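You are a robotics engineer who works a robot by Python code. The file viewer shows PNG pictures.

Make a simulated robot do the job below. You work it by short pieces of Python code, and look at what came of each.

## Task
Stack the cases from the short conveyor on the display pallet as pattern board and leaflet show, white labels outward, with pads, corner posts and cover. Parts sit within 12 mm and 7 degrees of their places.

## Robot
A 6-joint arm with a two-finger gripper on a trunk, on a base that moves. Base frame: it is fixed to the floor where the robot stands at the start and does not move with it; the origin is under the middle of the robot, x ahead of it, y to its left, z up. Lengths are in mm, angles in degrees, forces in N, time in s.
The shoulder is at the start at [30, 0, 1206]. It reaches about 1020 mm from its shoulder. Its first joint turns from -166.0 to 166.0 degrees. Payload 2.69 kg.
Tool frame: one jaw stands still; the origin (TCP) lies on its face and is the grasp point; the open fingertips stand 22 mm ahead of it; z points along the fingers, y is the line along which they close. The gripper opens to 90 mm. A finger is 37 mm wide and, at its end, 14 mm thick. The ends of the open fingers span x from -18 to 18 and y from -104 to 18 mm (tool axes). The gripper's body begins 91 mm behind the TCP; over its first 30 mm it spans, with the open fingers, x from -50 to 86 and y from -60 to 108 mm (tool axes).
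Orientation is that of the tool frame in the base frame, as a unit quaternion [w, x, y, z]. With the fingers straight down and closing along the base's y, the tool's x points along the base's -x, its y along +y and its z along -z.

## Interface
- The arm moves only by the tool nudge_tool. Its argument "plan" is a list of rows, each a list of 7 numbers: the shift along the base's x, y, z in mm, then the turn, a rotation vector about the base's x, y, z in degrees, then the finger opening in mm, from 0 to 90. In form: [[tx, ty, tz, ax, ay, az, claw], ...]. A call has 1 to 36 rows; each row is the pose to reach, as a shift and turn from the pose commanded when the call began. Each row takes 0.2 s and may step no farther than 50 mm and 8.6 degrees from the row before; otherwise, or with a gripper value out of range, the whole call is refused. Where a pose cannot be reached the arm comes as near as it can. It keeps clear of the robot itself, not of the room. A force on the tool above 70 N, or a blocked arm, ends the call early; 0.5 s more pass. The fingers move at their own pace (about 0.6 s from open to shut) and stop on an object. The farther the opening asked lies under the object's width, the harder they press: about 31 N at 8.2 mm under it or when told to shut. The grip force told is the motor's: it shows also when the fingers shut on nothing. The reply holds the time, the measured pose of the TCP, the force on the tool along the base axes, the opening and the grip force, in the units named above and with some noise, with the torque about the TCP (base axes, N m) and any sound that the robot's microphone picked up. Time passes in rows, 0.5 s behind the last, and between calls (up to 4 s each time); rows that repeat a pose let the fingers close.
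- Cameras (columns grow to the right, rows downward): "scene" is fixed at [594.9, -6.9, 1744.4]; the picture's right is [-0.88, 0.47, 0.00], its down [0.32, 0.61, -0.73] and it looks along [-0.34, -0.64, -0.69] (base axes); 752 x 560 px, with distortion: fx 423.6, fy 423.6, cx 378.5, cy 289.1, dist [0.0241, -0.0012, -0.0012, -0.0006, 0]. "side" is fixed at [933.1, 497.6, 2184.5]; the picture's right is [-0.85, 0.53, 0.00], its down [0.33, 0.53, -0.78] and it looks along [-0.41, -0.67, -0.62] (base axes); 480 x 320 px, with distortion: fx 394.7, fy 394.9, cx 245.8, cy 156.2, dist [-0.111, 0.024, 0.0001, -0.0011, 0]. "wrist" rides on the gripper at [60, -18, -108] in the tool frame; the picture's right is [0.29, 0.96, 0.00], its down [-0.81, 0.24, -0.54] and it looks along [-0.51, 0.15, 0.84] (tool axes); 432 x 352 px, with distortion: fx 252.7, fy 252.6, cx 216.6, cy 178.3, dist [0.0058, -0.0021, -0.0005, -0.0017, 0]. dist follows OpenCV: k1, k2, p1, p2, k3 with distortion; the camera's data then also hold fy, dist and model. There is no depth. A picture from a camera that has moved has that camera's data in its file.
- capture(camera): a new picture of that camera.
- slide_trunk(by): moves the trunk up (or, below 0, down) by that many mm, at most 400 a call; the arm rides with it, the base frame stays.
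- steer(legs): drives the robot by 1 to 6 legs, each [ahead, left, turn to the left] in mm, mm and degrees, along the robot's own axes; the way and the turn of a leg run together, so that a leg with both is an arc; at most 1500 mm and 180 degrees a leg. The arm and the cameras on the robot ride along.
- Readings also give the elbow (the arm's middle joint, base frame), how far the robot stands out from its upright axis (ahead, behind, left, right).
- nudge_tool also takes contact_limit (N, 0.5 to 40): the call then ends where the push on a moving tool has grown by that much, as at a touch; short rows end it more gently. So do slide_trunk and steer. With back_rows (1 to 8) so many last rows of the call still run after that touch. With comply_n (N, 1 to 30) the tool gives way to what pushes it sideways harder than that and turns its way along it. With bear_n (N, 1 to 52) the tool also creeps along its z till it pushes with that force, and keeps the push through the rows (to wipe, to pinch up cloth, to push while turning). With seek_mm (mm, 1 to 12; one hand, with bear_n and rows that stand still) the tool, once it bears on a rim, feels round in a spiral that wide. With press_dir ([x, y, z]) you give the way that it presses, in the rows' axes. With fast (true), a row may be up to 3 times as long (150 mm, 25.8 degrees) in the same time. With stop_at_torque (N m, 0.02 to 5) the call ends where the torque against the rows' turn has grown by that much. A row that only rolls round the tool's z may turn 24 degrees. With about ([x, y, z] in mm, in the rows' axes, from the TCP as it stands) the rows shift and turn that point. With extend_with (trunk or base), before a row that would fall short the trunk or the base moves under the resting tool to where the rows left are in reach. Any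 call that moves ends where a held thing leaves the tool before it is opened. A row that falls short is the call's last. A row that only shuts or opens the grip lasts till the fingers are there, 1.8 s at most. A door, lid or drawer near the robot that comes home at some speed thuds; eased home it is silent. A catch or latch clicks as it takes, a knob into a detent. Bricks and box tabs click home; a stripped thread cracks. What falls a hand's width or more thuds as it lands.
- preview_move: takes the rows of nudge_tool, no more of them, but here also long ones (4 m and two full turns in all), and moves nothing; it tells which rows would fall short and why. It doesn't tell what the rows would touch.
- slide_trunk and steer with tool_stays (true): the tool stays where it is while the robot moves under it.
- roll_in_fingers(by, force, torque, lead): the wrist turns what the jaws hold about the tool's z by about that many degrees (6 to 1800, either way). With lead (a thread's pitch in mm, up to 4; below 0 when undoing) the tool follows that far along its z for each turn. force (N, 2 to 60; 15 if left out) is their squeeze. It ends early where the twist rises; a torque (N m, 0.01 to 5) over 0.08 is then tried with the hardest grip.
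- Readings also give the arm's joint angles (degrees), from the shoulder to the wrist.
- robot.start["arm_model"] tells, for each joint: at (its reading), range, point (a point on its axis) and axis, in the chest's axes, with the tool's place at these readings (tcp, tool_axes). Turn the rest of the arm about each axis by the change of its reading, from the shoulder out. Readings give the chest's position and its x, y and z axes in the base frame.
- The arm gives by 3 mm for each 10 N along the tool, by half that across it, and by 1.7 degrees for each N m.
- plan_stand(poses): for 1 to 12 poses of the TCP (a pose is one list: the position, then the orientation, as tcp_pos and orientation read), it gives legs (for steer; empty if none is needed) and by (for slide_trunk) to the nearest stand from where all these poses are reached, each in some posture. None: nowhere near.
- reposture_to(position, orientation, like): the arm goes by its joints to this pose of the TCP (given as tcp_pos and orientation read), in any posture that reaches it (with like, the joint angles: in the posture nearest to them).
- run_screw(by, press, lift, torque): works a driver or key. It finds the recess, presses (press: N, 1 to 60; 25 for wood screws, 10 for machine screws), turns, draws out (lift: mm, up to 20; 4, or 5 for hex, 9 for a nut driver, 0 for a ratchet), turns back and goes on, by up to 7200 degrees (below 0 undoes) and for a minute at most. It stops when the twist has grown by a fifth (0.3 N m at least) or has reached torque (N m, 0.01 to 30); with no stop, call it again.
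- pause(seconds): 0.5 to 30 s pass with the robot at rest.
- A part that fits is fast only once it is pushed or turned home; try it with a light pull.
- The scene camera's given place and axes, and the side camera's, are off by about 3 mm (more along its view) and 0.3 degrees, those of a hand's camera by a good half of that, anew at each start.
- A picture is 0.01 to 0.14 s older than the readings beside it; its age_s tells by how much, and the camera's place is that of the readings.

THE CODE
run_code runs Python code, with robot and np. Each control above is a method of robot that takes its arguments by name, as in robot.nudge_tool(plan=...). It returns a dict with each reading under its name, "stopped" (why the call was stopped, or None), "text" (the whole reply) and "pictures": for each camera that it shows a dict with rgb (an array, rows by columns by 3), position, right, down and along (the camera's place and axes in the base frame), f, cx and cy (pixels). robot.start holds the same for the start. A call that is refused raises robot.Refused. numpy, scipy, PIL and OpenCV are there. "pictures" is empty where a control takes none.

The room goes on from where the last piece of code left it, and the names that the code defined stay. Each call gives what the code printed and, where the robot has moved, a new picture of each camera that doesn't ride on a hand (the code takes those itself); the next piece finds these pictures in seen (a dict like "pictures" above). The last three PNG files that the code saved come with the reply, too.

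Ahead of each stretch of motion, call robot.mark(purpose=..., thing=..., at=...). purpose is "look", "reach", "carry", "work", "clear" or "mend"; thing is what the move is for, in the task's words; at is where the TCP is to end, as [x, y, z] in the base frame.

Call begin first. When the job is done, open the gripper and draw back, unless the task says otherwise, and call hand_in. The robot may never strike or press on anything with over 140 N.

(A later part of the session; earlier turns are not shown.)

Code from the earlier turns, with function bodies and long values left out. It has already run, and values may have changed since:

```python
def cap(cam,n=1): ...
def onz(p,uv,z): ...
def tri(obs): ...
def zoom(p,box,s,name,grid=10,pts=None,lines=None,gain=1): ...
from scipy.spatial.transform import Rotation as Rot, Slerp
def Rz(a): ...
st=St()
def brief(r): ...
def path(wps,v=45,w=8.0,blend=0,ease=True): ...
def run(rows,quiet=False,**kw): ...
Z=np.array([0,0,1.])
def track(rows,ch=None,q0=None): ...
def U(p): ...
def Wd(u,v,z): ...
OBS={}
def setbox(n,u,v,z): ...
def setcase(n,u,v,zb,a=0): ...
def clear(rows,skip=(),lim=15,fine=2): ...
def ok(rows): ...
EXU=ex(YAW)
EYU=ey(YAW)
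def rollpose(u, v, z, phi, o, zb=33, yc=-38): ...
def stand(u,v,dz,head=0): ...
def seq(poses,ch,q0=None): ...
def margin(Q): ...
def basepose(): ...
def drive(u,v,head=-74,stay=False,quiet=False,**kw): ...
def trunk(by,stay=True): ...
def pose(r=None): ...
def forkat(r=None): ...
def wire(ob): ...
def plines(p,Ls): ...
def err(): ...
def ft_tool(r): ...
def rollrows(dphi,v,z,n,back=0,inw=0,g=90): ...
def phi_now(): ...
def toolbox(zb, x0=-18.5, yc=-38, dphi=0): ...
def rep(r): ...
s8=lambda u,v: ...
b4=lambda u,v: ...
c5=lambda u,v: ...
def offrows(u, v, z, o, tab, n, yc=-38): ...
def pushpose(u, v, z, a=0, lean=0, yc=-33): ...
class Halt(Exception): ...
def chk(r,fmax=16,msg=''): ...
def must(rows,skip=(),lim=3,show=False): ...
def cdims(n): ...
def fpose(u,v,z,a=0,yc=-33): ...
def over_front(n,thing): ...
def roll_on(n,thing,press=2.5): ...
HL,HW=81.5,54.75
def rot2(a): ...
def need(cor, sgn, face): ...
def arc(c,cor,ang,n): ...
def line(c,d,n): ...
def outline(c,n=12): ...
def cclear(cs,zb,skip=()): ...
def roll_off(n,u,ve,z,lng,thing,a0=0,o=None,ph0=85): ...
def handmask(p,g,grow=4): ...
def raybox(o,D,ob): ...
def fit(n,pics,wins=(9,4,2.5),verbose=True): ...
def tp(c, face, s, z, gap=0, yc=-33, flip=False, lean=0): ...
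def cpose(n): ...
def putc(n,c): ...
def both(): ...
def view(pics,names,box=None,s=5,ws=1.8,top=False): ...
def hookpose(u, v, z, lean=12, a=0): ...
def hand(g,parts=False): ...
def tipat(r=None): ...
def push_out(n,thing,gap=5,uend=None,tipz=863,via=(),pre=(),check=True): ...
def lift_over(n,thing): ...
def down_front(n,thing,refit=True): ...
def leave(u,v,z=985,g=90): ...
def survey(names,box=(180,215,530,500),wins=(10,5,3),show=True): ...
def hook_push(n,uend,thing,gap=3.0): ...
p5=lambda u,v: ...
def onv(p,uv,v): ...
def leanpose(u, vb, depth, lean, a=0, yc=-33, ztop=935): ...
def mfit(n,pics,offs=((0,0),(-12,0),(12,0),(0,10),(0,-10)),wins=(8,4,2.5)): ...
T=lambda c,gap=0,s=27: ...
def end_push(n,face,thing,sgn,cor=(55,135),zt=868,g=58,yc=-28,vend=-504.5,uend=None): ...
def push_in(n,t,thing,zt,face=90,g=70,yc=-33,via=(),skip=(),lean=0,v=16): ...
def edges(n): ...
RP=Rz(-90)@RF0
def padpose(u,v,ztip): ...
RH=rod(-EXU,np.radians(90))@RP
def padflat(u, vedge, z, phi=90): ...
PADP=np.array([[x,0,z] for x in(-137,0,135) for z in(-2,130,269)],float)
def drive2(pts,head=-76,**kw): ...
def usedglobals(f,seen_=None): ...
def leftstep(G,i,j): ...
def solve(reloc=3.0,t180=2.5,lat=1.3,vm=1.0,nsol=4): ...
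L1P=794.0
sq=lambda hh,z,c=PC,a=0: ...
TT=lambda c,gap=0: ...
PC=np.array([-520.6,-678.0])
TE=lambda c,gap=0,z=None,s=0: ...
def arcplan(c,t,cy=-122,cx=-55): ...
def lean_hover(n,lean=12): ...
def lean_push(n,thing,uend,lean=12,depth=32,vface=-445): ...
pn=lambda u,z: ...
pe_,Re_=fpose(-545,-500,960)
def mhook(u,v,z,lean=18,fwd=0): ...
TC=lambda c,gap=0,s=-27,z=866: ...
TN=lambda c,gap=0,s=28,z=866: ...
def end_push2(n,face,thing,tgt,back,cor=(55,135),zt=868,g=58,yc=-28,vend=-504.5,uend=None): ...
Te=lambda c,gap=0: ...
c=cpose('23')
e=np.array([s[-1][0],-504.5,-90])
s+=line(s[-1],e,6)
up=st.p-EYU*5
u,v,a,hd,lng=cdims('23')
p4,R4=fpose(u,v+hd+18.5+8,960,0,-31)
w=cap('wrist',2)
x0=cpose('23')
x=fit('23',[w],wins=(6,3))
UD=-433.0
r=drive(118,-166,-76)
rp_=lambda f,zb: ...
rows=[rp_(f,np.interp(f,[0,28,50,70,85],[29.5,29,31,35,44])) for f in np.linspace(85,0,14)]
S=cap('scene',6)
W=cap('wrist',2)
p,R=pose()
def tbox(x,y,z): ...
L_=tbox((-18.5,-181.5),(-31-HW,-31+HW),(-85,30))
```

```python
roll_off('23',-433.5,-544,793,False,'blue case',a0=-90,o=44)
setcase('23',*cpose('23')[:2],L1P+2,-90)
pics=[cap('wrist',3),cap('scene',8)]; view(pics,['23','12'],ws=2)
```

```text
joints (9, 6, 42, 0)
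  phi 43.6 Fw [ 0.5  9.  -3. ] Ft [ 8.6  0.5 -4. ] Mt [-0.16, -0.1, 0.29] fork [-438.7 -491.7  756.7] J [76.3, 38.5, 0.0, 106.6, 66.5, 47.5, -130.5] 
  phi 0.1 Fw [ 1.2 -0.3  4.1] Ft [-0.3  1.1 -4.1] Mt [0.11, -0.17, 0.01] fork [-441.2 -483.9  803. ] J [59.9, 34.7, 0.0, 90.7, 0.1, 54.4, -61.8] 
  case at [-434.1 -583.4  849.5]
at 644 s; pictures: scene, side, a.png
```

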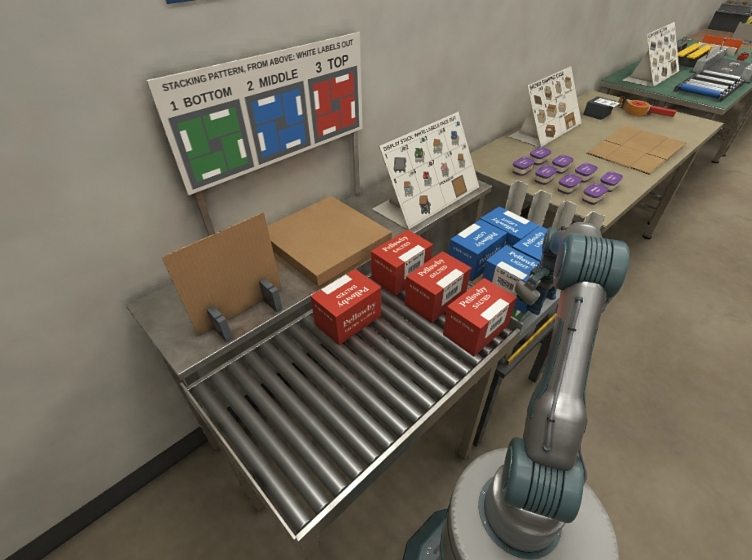

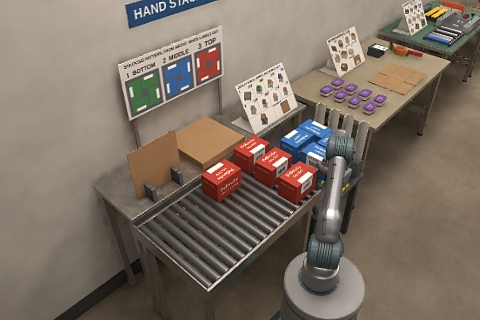

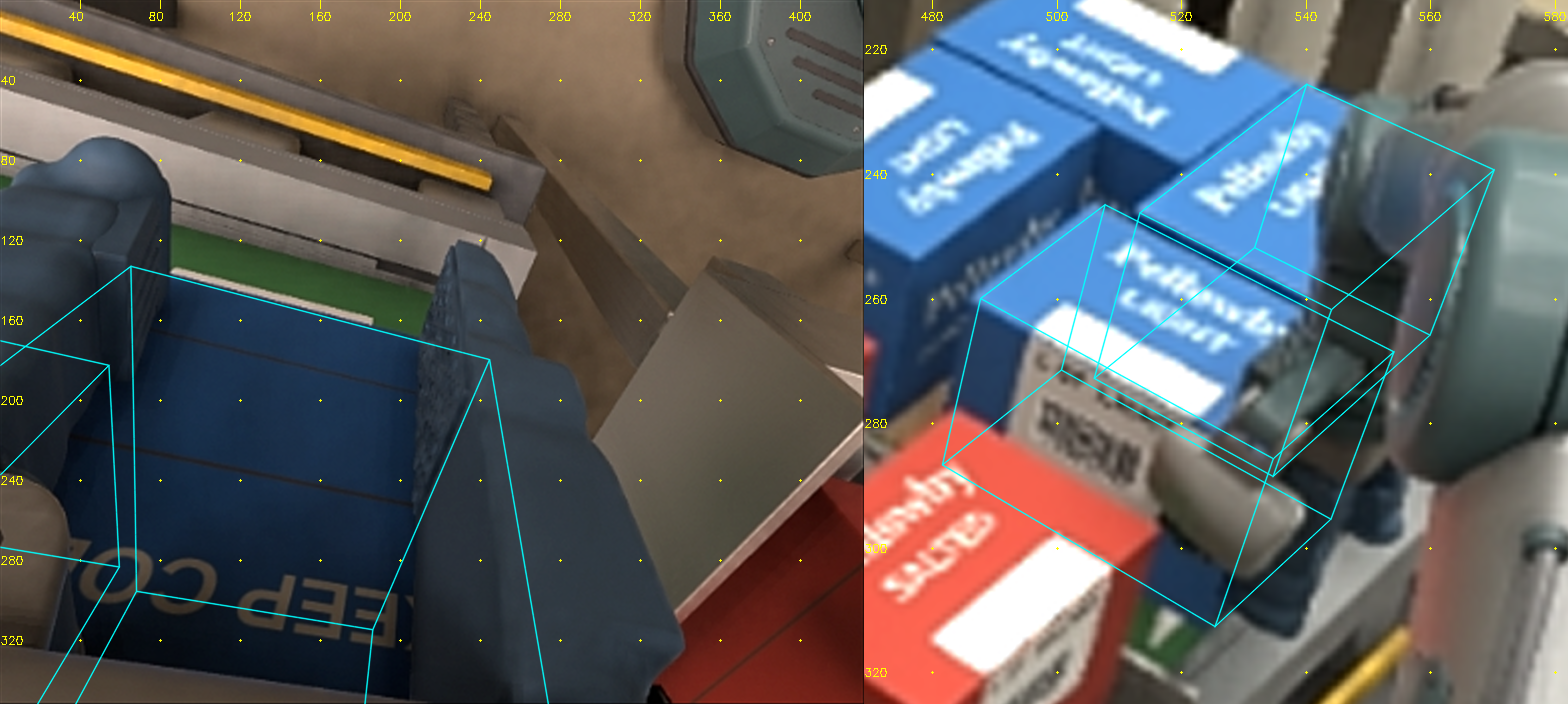

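```python
push_in('23',[-438.2,-620.7,-90],'blue case',L1P+43,face=180,g=58,yc=-28,v=14,skip=['12'])
pe_,Re_=fpose(-470,-505,965)
robot.mark(purpose='clear',thing='blue case',at=list(map(float,pe_)))
rows=path([(st.p+EYU*10+Z*10,st.R,58),(st.p+EYU*14+Z*78,st.R,70),(pe_,Re_,90)],v=42,blend=0.5); must(rows,lim=0.5); r=run(rows,quiet=True); chk(r,4)
pics=both(); view(pics,['23','12','20','01'],ws=2,top=True); W_h4=pics[0]; fit('23',pics[:1],wins=(5,3)); print(edges('23'))
```

```text
case clear {'20': 1.5, '12': 2.6}
  phi 0.0 Fw [ 2.3 10.6  1.4] Ft [10.6  2.3 -1.4] Mt [0.06, -0.35, -0.05] fork [-446.2 -521.2  838. ] J [57.0, 35.6, 0.0, 83.2, 0.1, 61.2, -58.5] 
  phi 0.0 Fw [ 2.3 10.6  1.4] Ft [10.6  2.3 -1.4] Mt [0.06, -0.35, -0.05] fork [-446.2 -521.2  838. ] J [57.0, 35.6, 0.0, 83.2, 0.1, 61.2, -58.5] 
None
Traceback (most recent call last):
  File "code173", line 1, in <module>
    push_in('23',[-438.2,-620.7,-90],'blue case',L1P+43,face=180,g=58,yc=-28,v=14,skip=['12'])
    ~~~~~~~^^^^^^^^^^^^^^^^^^^^^^^^^^^^^^^^^^^^^^^^^^^^^^^^^^^^^^^^^^^^^^^^^^^^^^^^^^^^^^^^^^^
  File "code82", line 8, in push_in
    r=run(rows,quiet=True); rep(r); chk(r,10,'push in'); putc(n,t)
                                    ~~~^^^^^^^^^^^^^^^^
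  File "code52", line 4, in chk
    if r['stopped'] or np.linalg.norm(r['force'])>fmax: rep(r); print(r['stopped']); raise Halt(msg)
                                                                                     ^^^^^^^^^^^^^^^
Halt: push in
at 646 s; pictures: scene, side
```

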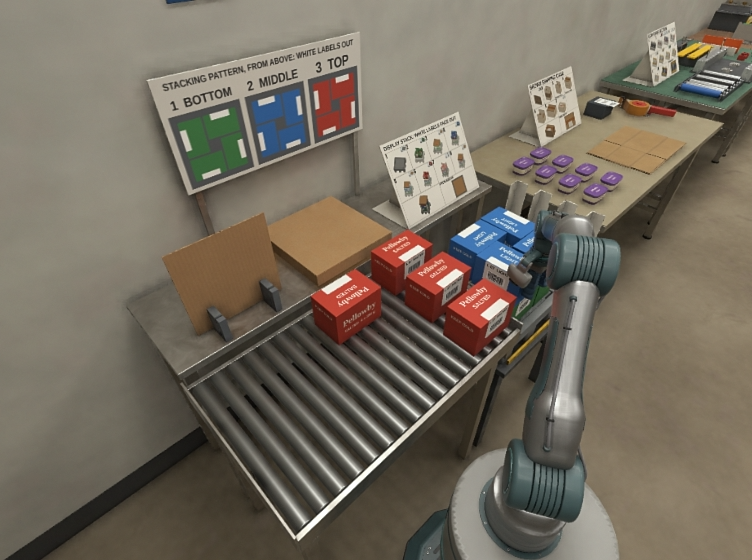

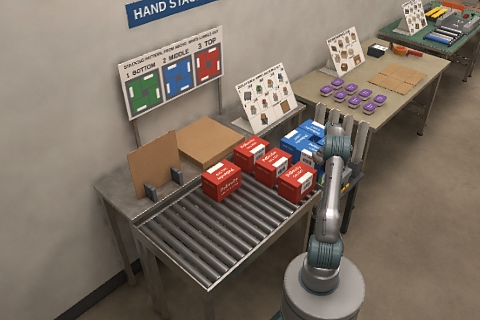

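```python
putc('23',[-438.2,-620.7,-90])
pe_,Re_=fpose(-470,-505,965)
robot.mark(purpose='clear',thing='blue case',at=list(map(float,pe_)))
rows=path([(st.p+EYU*10+Z*10,st.R,58),(st.p+EYU*14+Z*78,st.R,70),(pe_,Re_,90)],v=42,blend=0.5); must(rows,lim=0.5); r=run(rows,quiet=True); chk(r,4)
pics=[cap('wrist',3),cap('scene',6)]; view(pics,['23','12','20','01'],ws=2.2,top=True); W_h4=pics[0]; fit('23',pics[:1],wins=(5,3)); print(edges('23'))
```

```text
fit 23 [-441.4 -619.9  -90.2] moved [-3.2  0.8 -0.2] n 72 inl 0.93
(array([ 24.1, -23.7]), array([134.2, 139.8]))
at 647 s; pictures: scene, side, a.png
```

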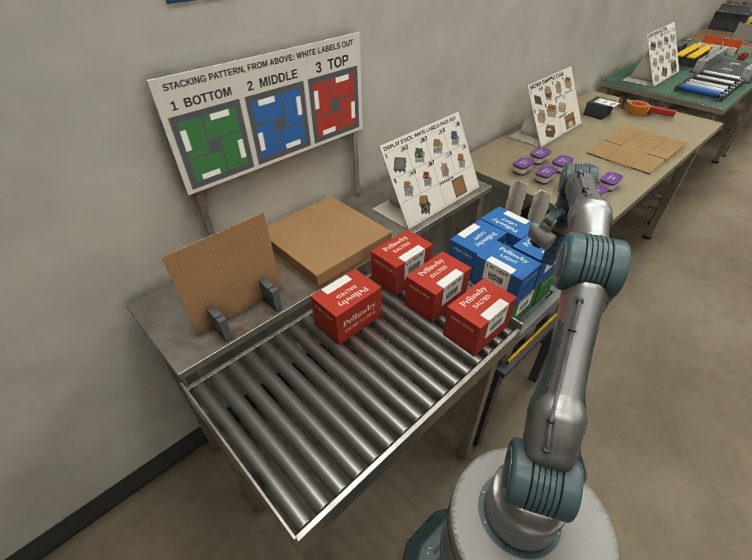

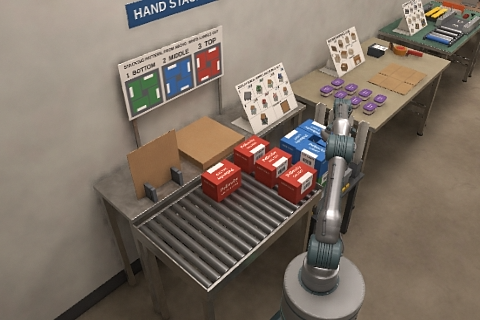

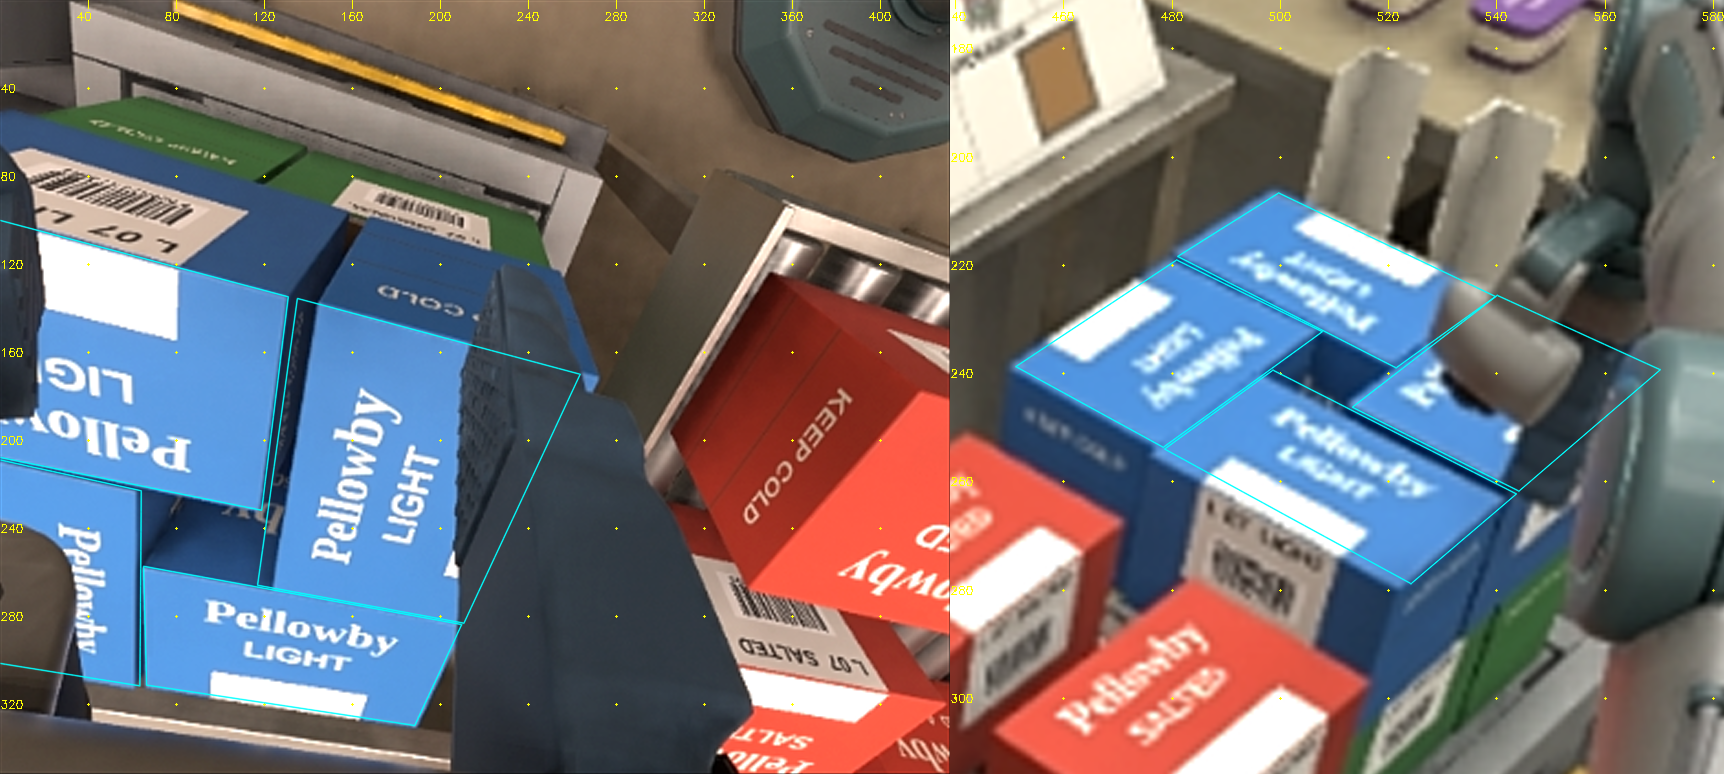

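```python
W=pics[0]; A=U(onz(W,[(143.5,138.5),(124.5,268),(273,172),(131,134.5),(118.5,231.5)],909.5)); print(A[:,:2]-PC)
ua=(A[0,0]+A[1,0])/2+HW; putc('23',[ua,-620.3,-90]); print(ua)
p0,Rh_=hookpose(ua+HW+4,-619,909-18); p1,_=hookpose(PC[0]+137,-619,909-18)
rows=path([(p0+Z*45,Rh_,90),(p0,Rh_,90)],v=36,blend=0.4); must(rows,lim=1,show=True)
robot.mark(purpose='mend',thing='blue case',at=list(map(float,p1)))
r=run(rows,quiet=True); chk(r,3); print(U(err()))
r=run([(p0+(p1-p0)*f,Rh_,90) for f in (0.25,0.5,0.75,0.92,1)],quiet=True); rep(r); chk(r,10)
W=cap('wrist',3); putc('23',[PC[0]+138-HW,-620.3,-90]); view([W],['23','12','20','01'],ws=2.4,top=True)
```

```text
[[ 34.8 138.4]
 [ 36.5 -24.9]
 [145.3 139.4]
 [ 25.  138.9]
 [ 25.   30.3]]
-430.2032760362465
  clear {('23', 'F'): (4.2, 5), ('23', 'M'): (14.4, 6)}
[-0.5  2.  -2.9]
  phi -0.0 Fw [ 4.  -0.5  1.3] Ft [-0.5  3.7 -2.1] Mt [-0.03, -0.03, -0.0] fork [-420.8 -620.   899.7] J [45.4, 32.7, 0.0, 80.3, -9.2, 58.7, -42.6]
at 650 s; pictures: scene, side, a.png
```

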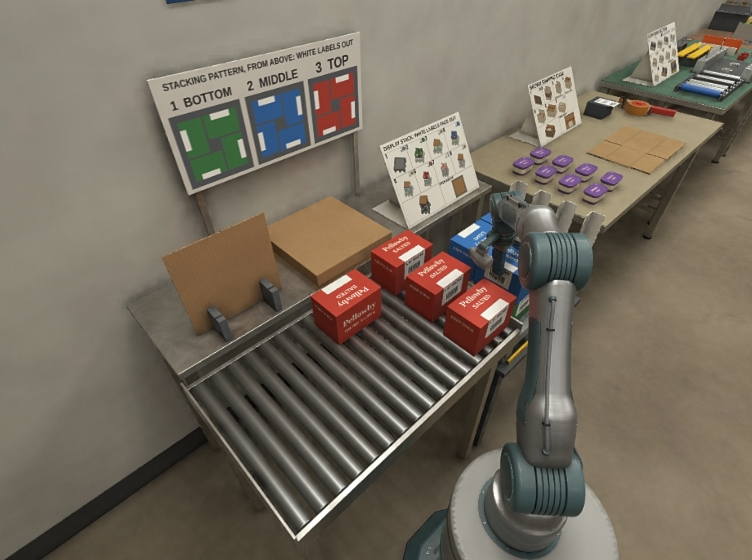

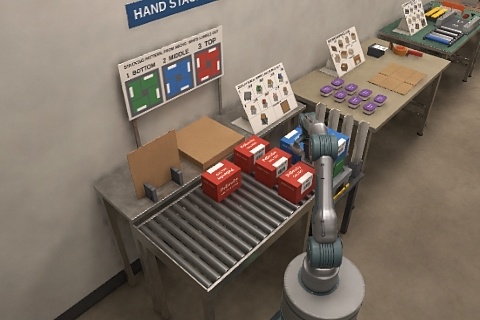

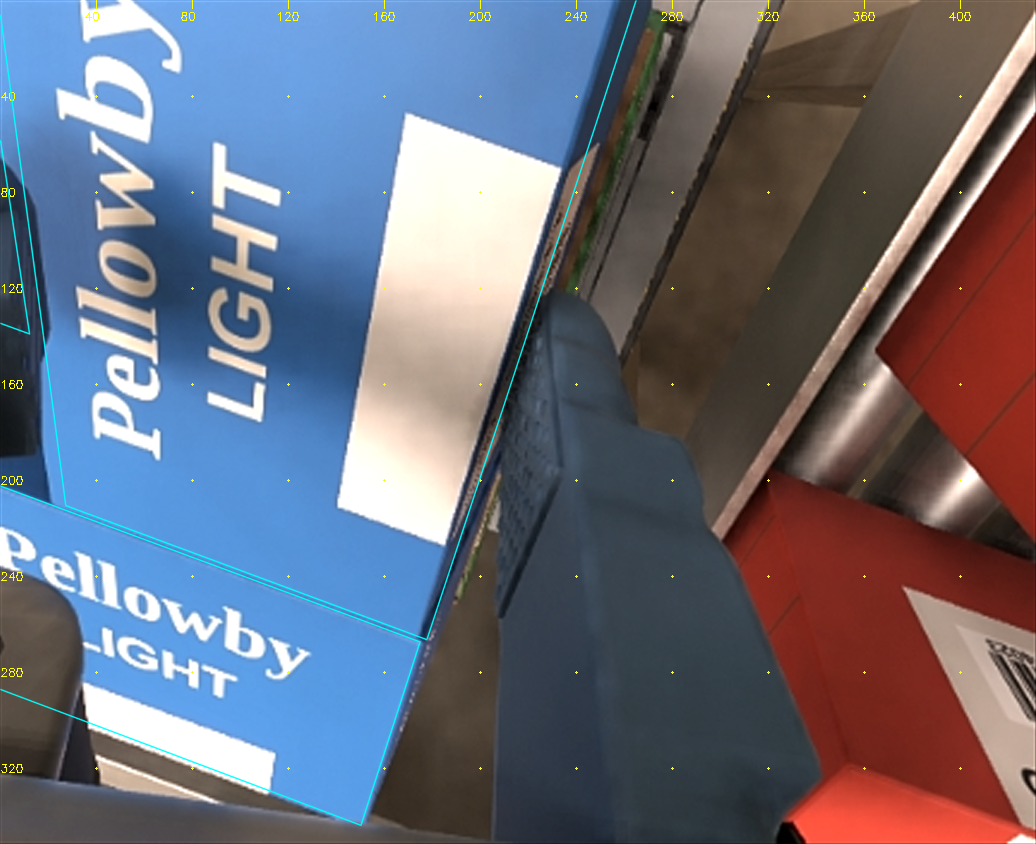

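```python
putc('23',[PC[0]+136-HW,-620.3,-90])
S=cap('scene',4); D=cap('side',4); print('board',[U(tri([(S,np.array(a_1)),(D,np.array(b_1))])[0]) for a_1,b_1 in[((190,193),(129,120)),((361,128),(223,80))]])
ph,_=padpose(266,-1062,1150)
robot.mark(purpose='reach',thing='pad',at=list(map(float,ph-Z*43)))
r=run([(st.p+EXU*4+Z*2,st.R,90),(st.p+EXU*7+Z*12,st.R,90)],quiet=True)
r=trunk(400,stay=False)
r=drive2([(197,-180),(197,-274)])
rows=path([(padpose(150,-960,1230)[0],Rz(20)@RP,50),(ph+Z*25,RP,34),(ph,RP,34)],v=46,w=8.3,blend=0.8); print(ok(rows),margin(track(rows)),clear(rows,lim=25))
```

```text
board [array([  209.1, -1312.9,  1110.5]), array([ -276.1, -1123. ,  1212. ])]
t 656.5 tcp [-186.7, -697.6, 1323.9] F [-0.6, 0.8, 0.1] M [-0.03, 0.01, 0.0] open 89.8 0.1 J [45.0, 31.1, 0.0, 81.3, -9.3, 59.2, -42.2] stop None
  chest [159.7, -134.0, 1338.4] [-408.0, 132.0]
t 659.0 tcp [-84.5, -772.6, 1325.1] F [0.1, -0.5, 0.0] M [-0.01, 0.02, -0.03] open 89.8 0.0 J [44.9, 30.9, 0.0, 81.5, -9.7, 59.0, -42.1] stop None
  base [ 199.5 -269.8] -75.6 tcp [-294.2 -719.4 1325.1]
every row is in reach (33, 3, 59, 0) {('pad2', 'F'): (19.4, 16)}
at 659 s; pictures: scene, side
```

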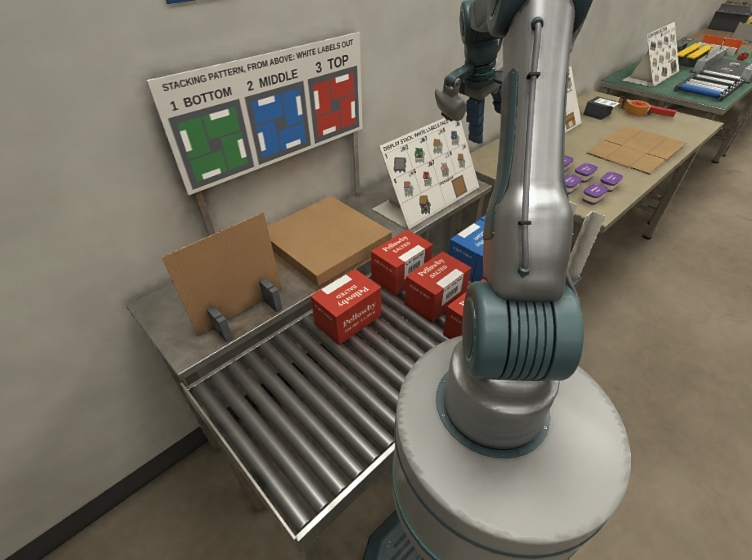

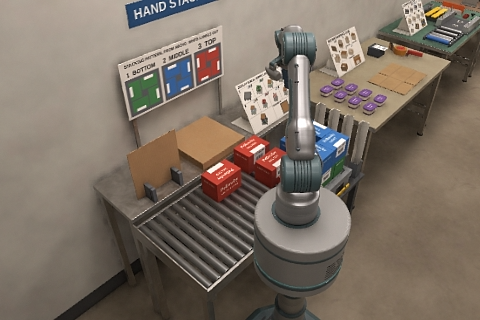

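```python
r=run(rows,quiet=True); chk(r,4); print(U(err()),tipat())
W=cap('wrist',3); S=cap('scene',6)
L_=[[Wd(129,-1055,1131),Wd(400,-1055,1131),Wd(400,-1055,858),Wd(129,-1055,858),Wd(129,-1055,1131)]]
zoom(W,(0,0,432,352),2.4,'b.png',20,gain=1.2,lines=plines(W,L_)); zoom(S,(145,170,305,350),5,'a.png',10,gain=1.2,lines=plines(S,L_))
```

```text
[-2.3  2.9 -2.2] [  268.2 -1064.9  1152.2]
at 663 s; pictures: scene, side, b.png, a.png
```

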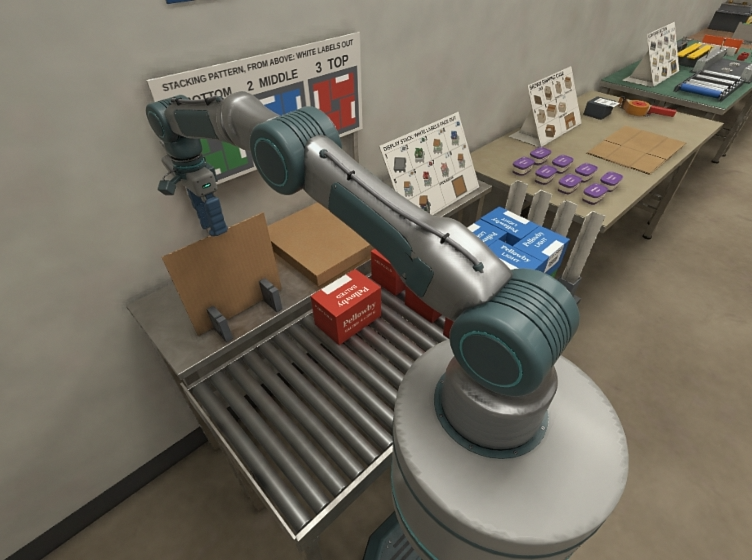

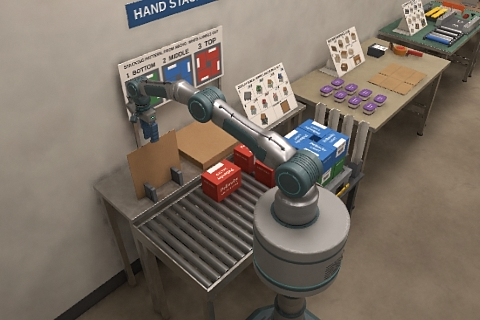

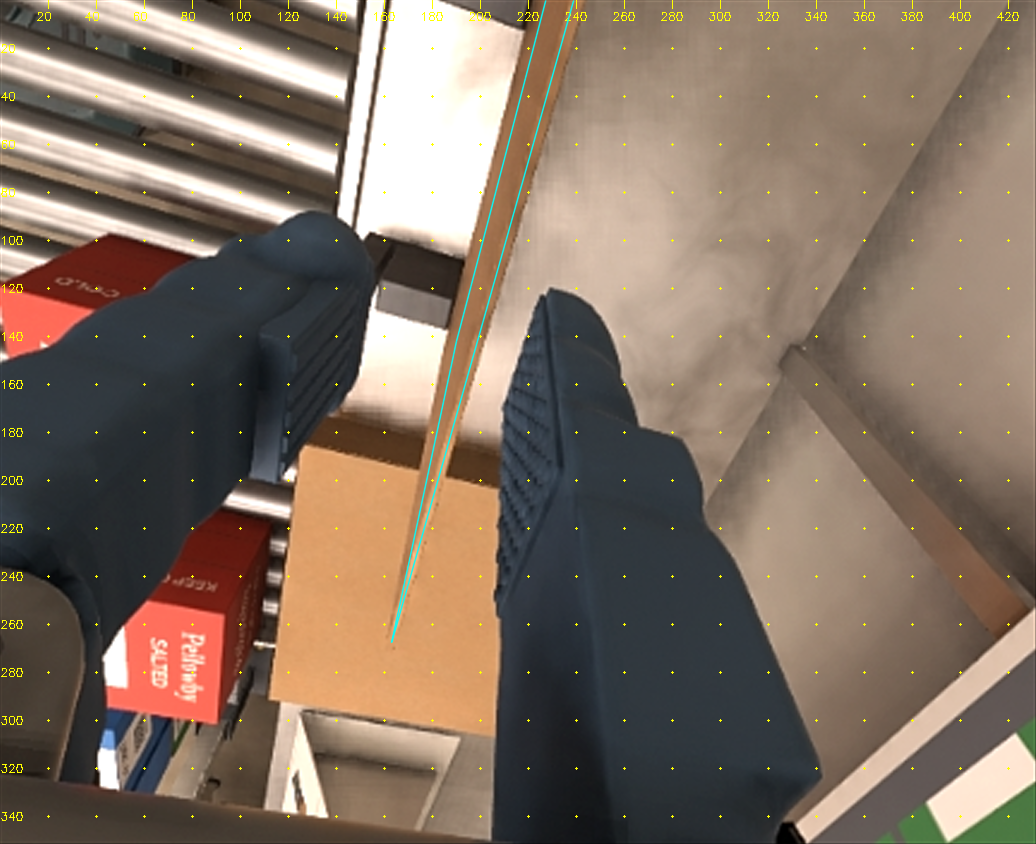

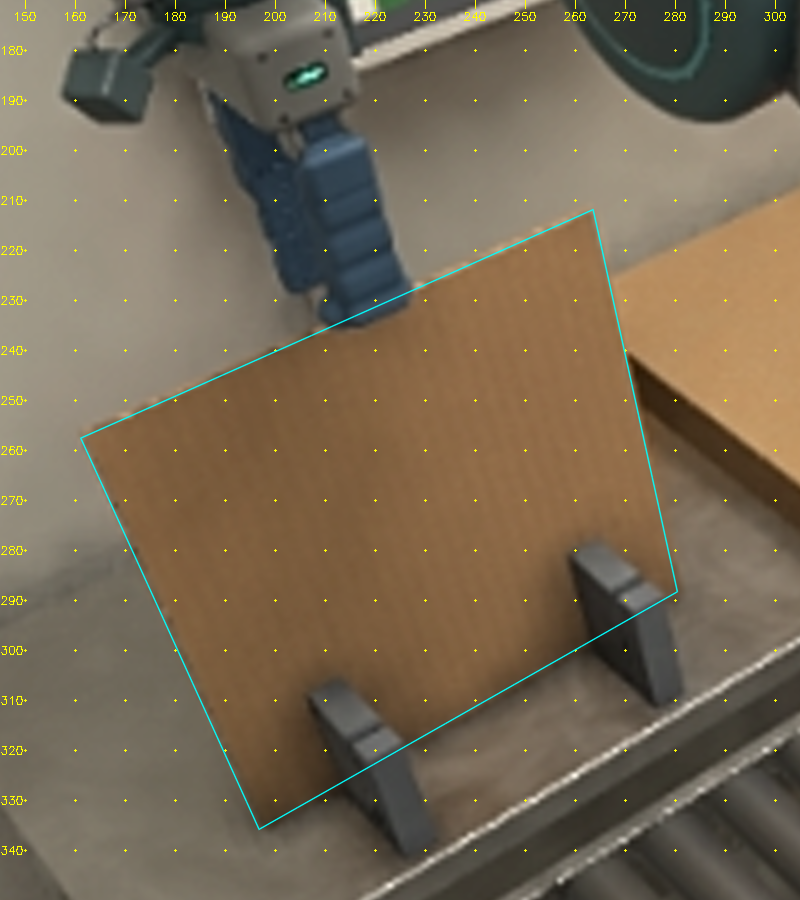

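```python
e=err()
pg=padpose(265.5,-1058,1106)[0]+e
rows=path([(pg-EYU*4+Z*10,RP,30),(pg-EYU*2,RP,22)],v=18,blend=0.3); must(rows,skip=['pad2'])
r=run(rows+[(pg,RP,10),(pg,RP,0)],quiet=True); brief(r); chk(r,6); print(tipat())
if not 1.5<r['opening']<6: raise Halt('grip')
robot.mark(purpose='carry',thing='pad',at=list(map(float,Wd(PC[0],-512,913))))
rows=path([(pg+Z*112,RP,0)],v=26); must(rows,skip=['pad2']); print(margin(track(rows)))
r=run(rows,quiet=True); brief(r); chk(r,5); OBS.pop('pad2')
S=cap('scene',5); p,R=pose(); PADO=np.array([[-137,-1.7,-4],[134,-1.7,-4],[134,-1.7,267],[-137,-1.7,267],[-137,-1.7,-4]])
zoom(S,(125,140,305,350),4.5,'a.png',10,gain=1.2,lines=plines(S,[p+PADO@R.T]))
```

```text
t 665.8 tcp [544.0, -940.4, 1125.8] F [-0.4, -0.2, -0.6] M [0.11, -0.04, 0.02] open 3.3 27.8 J [-6.5, 66.6, 0.0, 44.1, 0.3, 69.3, 94.9] stop None
[  263.8 -1053.8  1103.8]
(34, 5, 69, 0)
t 667.8 tcp [546.4, -943.9, 1238.8] F [1.1, -0.2, -1.2] M [0.01, -0.05, -0.03] open 2.8 27.4 J [-6.8, 62.6, 0.0, 35.2, 0.2, 82.1, 95.2] stop None
at 668 s; pictures: scene, side, a.png
```

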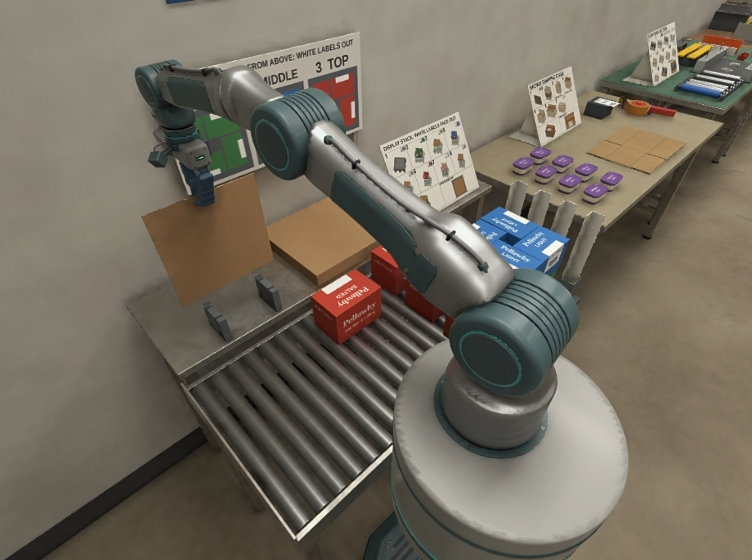

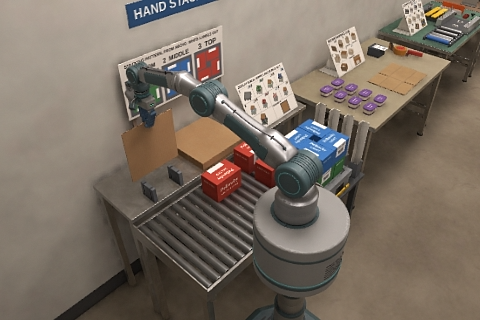

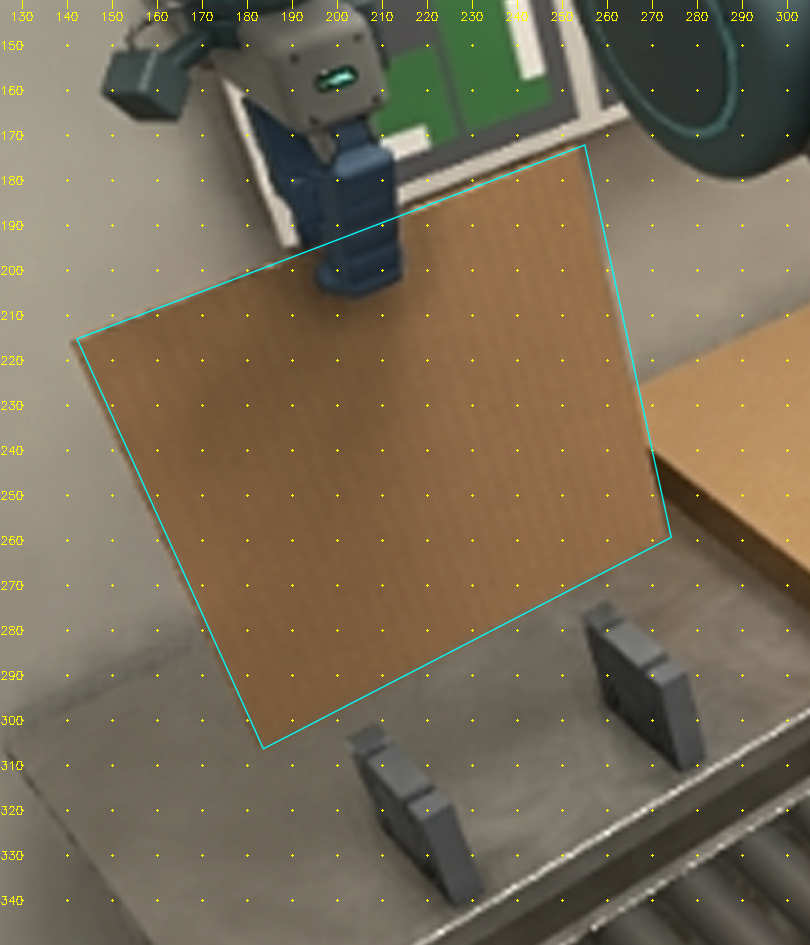

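```python
L2=909.5; L2P=913.0
for cz in(938,980,1020,1060,1100):
    dz=cz-1205.6; out=[]
    for du in(545,600):
        ch=stand(-200+du,-166,dz,-76); Q=seq([rollpose(-200,-469,818,f,24,30) for f in np.linspace(0,88,12)]+[(rollpose(-200,-469,818,88,24,30)[0]+EYU*70,rollpose(-200,-469,818,88,24,30)[1])],ch); out.append(margin(Q))
    ch=stand(-500+550,-166,dz,-76); Q=seq([rollpose(-500,-544,912,f,24,30) for f in np.linspace(0,85,12)],ch); out.append(margin(Q))
    ch=stand(-28,-166,dz,-76); Q=seq([fpose(-577,-688,L2P+43)],ch); out.append(margin(Q))
    ch=stand(-28,-166,dz,-76); Q=seq([fpose(-560,-600,1060)],ch); out.append(margin(Q))
    ch=stand(-115,-175,dz,-76); rows=[(*padflat(PC[0],-512,1100-(1100-913)*(f/90)**2,f),0) for f in np.linspace(0,90,16)]; Q=track(rows,ch,seq([rows[0][:2]],ch)[0][:7]); out.append(margin(Q))
    print(cz,out)
```

```text
938 [(9, 6, 45, 0), (17, 6, 50, 0), (20, 6, 53, 0), (23, 5, 92, 0), (19, 5, 96, 0), (19, 3, 59, 0)]
980 [(7, 6, 41, 0), (14, 6, 46, 0), (16, 6, 49, 0), (30, 5, 85, 0), (26, 5, 89, 0), (19, 3, 56, 0)]
1020 [(5, 6, 37, 0), (13, 6, 42, 0), (13, 6, 45, 0), (36, 5, 79, 0), (32, 5, 83, 0), (19, 3, 52, 0)]
1060 [(3, 6, 33, 0), (11, 6, 39, 0), (10, 6, 42, 0), (41, 5, 74, 0), (38, 5, 77, 0), (19, 3, 49, 0)]
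1100 [(2, 6, 30, 0), (11, 6, 35, 0), (7, 6, 38, 0), (45, 5, 70, 0), (43, 5, 72, 0), (19, 3, 45, 0)]
at 668 s; pictures: none, as the robot has not moved
```

```python
b,h=basepose(); BT=np.array([-115,-175.]); off=b-BT
pe,Re=padflat(PC[0]+off[0],-508+off[1],955+400,90)
rows=path([(*padflat(-220,-740,1320,35),0),(pe,Re,0)],v=44,w=7.5,blend=3); must(rows); Q=track(rows); print(len(rows),margin(Q),np.abs(np.diff(Q[:,:7],axis=0)).max(),np.vstack([U(p+PADP@R.T) for p,R,g in rows])[:,2].min())
assert margin(Q)[0]>10
r=run(rows); chk(r,5)
r=drive2([(90,-180),tuple(BT)])
r=trunk(-400,stay=False); print(U(r['tcp_pos']))
S=cap('scene',6); W=cap('wrist',3); p,R=pose(); PADO=np.array([[-134.5,-1.7,-4],[136.5,-1.7,-4],[136.5,-1.7,267],[-134.5,-1.7,267],[-134.5,-1.7,-4]])
zoom(S,(440,170,610,320),6,'a.png',10,lines=plines(S,[p+PADO@R.T]))
zoom(W,(0,0,432,352),2.4,'b.png',20,lines=plines(W,[p+PADO@R.T]+sum([wire(OBS[n]) for n in ('12','23')],[])))
```

```text
23 (18, 3, 35, 0) 13.149238181421538 970.6935413791813
t 673.5 tcp [-29.4, -637.3, 1355.7] F [0.3, -0.2, -1.4] M [0.05, 0.01, 0.01] open 2.8 28.1 J [79.1, 26.4, 0.0, 129.9, 98.6, 86.1, -66.8] stop None
t 676.2 tcp [-354.1, -628.4, 1357.0] F [0.2, -0.1, 0.2] M [0.02, 0.01, -0.02] open 2.8 27.5 J [79.1, 26.4, 0.0, 129.9, 98.4, 86.3, -66.6] stop None
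  base [-110.4 -178.5] -76.3 tcp [-513.6 -506.5 1357. ]
t 681.5 tcp [-355.9, -626.3, 956.7] F [0.3, 0.3, -0.9] M [0.07, 0.0, 0.03] open 2.8 27.8 J [79.2, 26.5, 0.0, 129.7, 98.3, 86.4, -66.4] stop None
  chest [-59.1, -201.6, 939.4] [-8.0, 532.0]
[-514.7 -503.9  956.7]
at 682 s; pictures: scene, side, a.png, b.png
```

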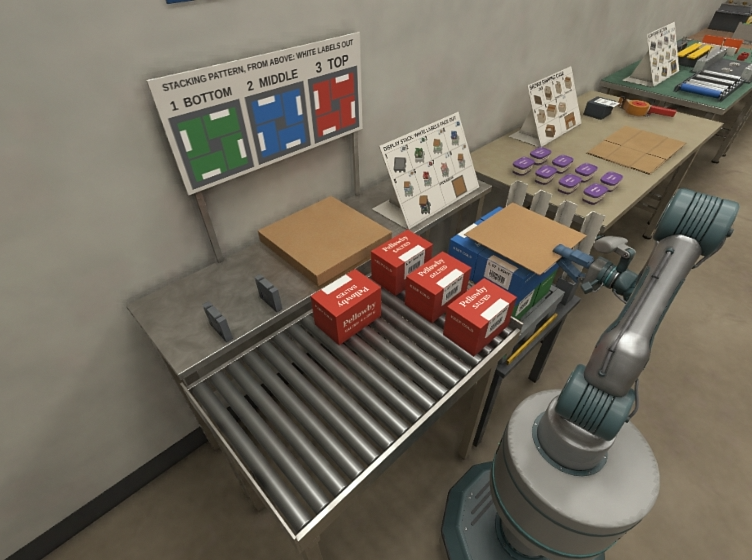

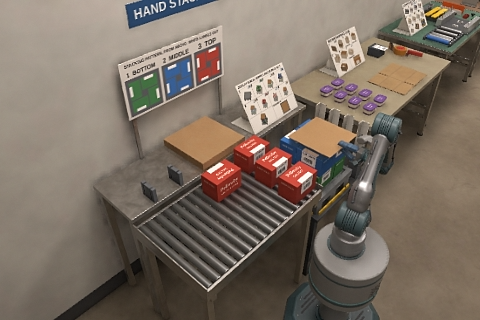

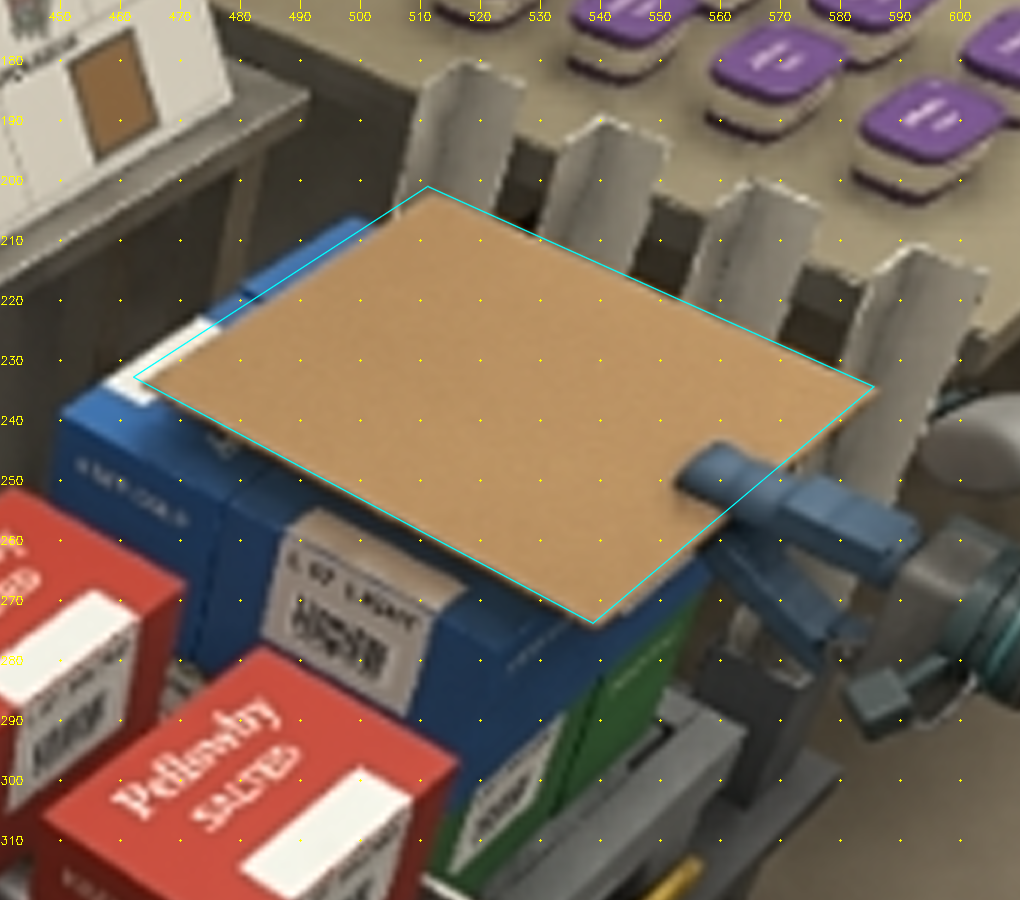

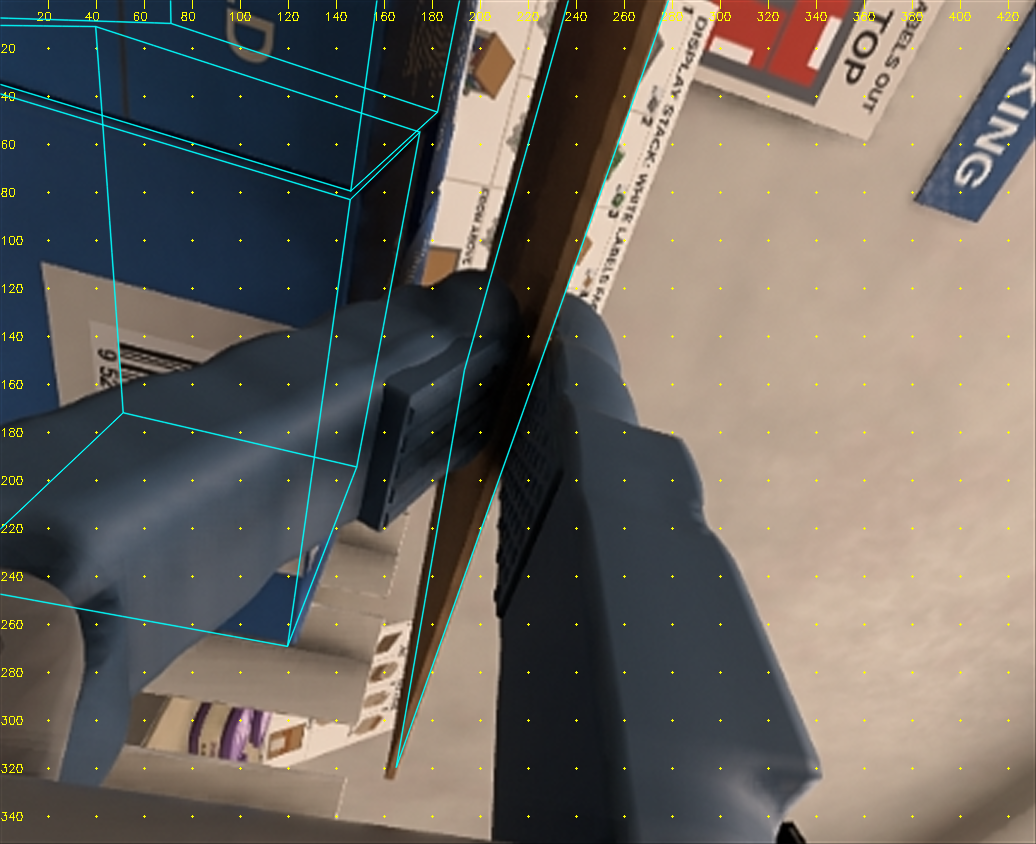

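```python
p1=Wd(PC[0]-0.5,-505.5,922)
robot.mark(purpose='carry',thing='pad',at=list(map(float,p1-Z*8)))
rows=path([(p1+Z*8,RH,0),(p1,RH,0)],v=16,blend=0.5); must(rows,lim=2)
r=run(rows,quiet=True); chk(r,5); e=err(); e[2]=0; print(U(err()))
r=run([(st.p+e*min(1,d/4)-Z*d,RH,0) for d in (2,4,6,8,10,12)],contact_limit=3,quiet=True); rep(r); print(U(r['tcp_pos']))
W=cap('wrist',2); zoom(W,(100,0,300,352),2.5,'b.png',20,gain=1.5)
```

```text
[3.9 0.1 0.3]
  phi 90.1 Fw [ 0.2 -0.4  2.1] Ft [0.2 2.1 0.4] Mt [-0.04, 0.01, 0.04] fork [-519.1 -528.5  878.3] J [79.0, 32.8, 0.0, 128.5, 98.4, 87.5, -71.8] stopped in row 5: the force on the tool changed by as much as was asked; the commanded pose now lies on the row's line, as far along as the tool got
[-519.  -506.4  916.2]
at 685 s; pictures: scene, side, b.png
```

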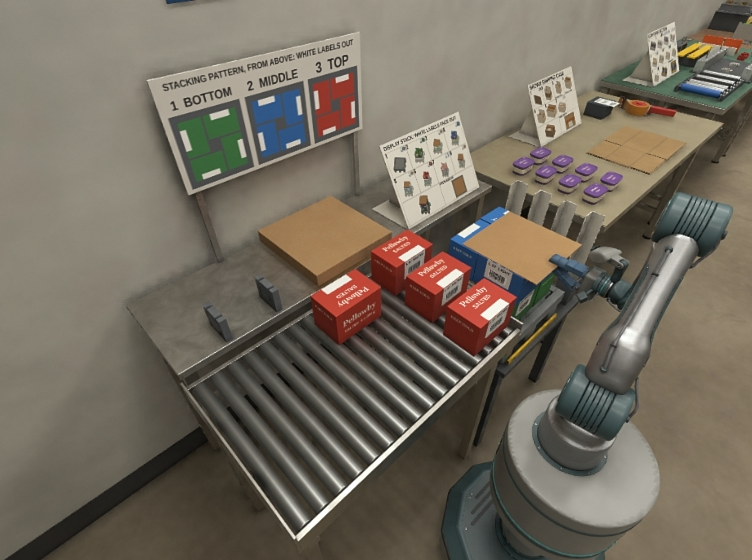

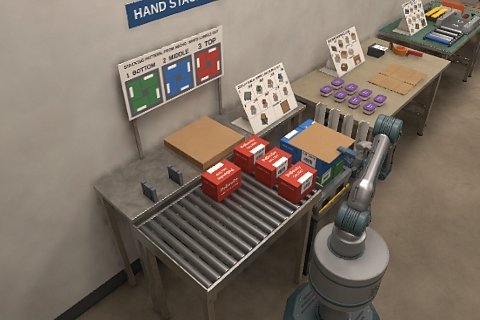

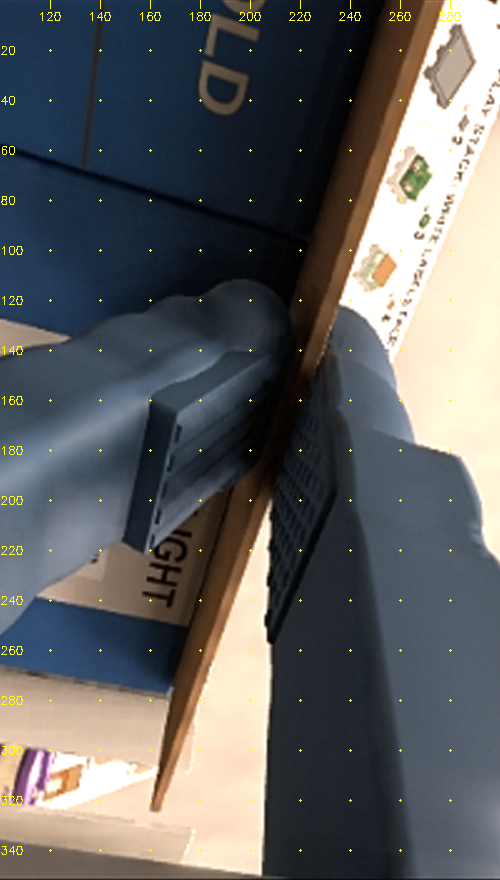

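```python
L2=912.5; L2P=916.0
def setz(n,z0,z1):
    c,h,a=OBS[n]; OBS[n]=(np.array([c[0],c[1],(z0+z1)/2]),np.array([h[0],h[1],(z1-z0)/2]),a)
for n in('01','20','12','23'): setz(n,L1P,L2)
pa=st.p+Z*1.5
robot.mark(purpose='clear',thing='pad',at=list(map(float,pa+EYU*45)))
rows=[(pa,RH,14),(pa,RH,24),(pa+EYU*3+Z,RH,28),(pa+EYU*14+Z*2,RH,30),(pa+EYU*32+Z*2,RH,32),(pa+EYU*45+Z*2,RH,34)]
r=run(rows,quiet=True); chk(r,4)
setbox('pad2',(-654,-383),(-773,-501.5),(L2,L2P))
pf,Rf=fpose(-519,-501.5+18.5+9,L2P-30,0,-33)
rv=Rot.from_matrix(Rf@st.R.T).as_rotvec(); Ri=lambda f:Rot.from_rotvec(rv*f).as_matrix()@st.R
rows=path([(st.p+EYU*12,Ri(0.3),50),(pf+EYU*8+Z*10,Ri(0.8),70),(pf,Rf,70)],v=42,w=8,blend=1.5)
robot.mark(purpose='reach',thing='pad',at=list(map(float,pf)))
must(rows,lim=4,show=True); print(margin(track(rows))); r=run(rows,quiet=True); chk(r,4)
p2,_=fpose(-519,-522,L2P-30,0,-33)
robot.mark(purpose='carry',thing='pad',at=list(map(float,p2)))
p15=(st.p+p2)/2
r=run(path([(p15,Rf,70)],v=12),quiet=True); chk(r,5)
W=cap('wrist',3); S=cap('scene',6); OBS['pad2']=(np.array([-518.5,forkat()[1]-18.5-135.5,(L2+L2P)/2]),np.array([135.5,135.5,1.8]),0.0); view([W,S],['pad2'],top=True,ws=2.2)
```

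```text
clear {('pad2', 'F'): (9.5, 16), ('pad2', 'M'): (9.5, 16)}
(19, 3, 55, 0)
at 693 s; pictures: scene, side, a.png
```

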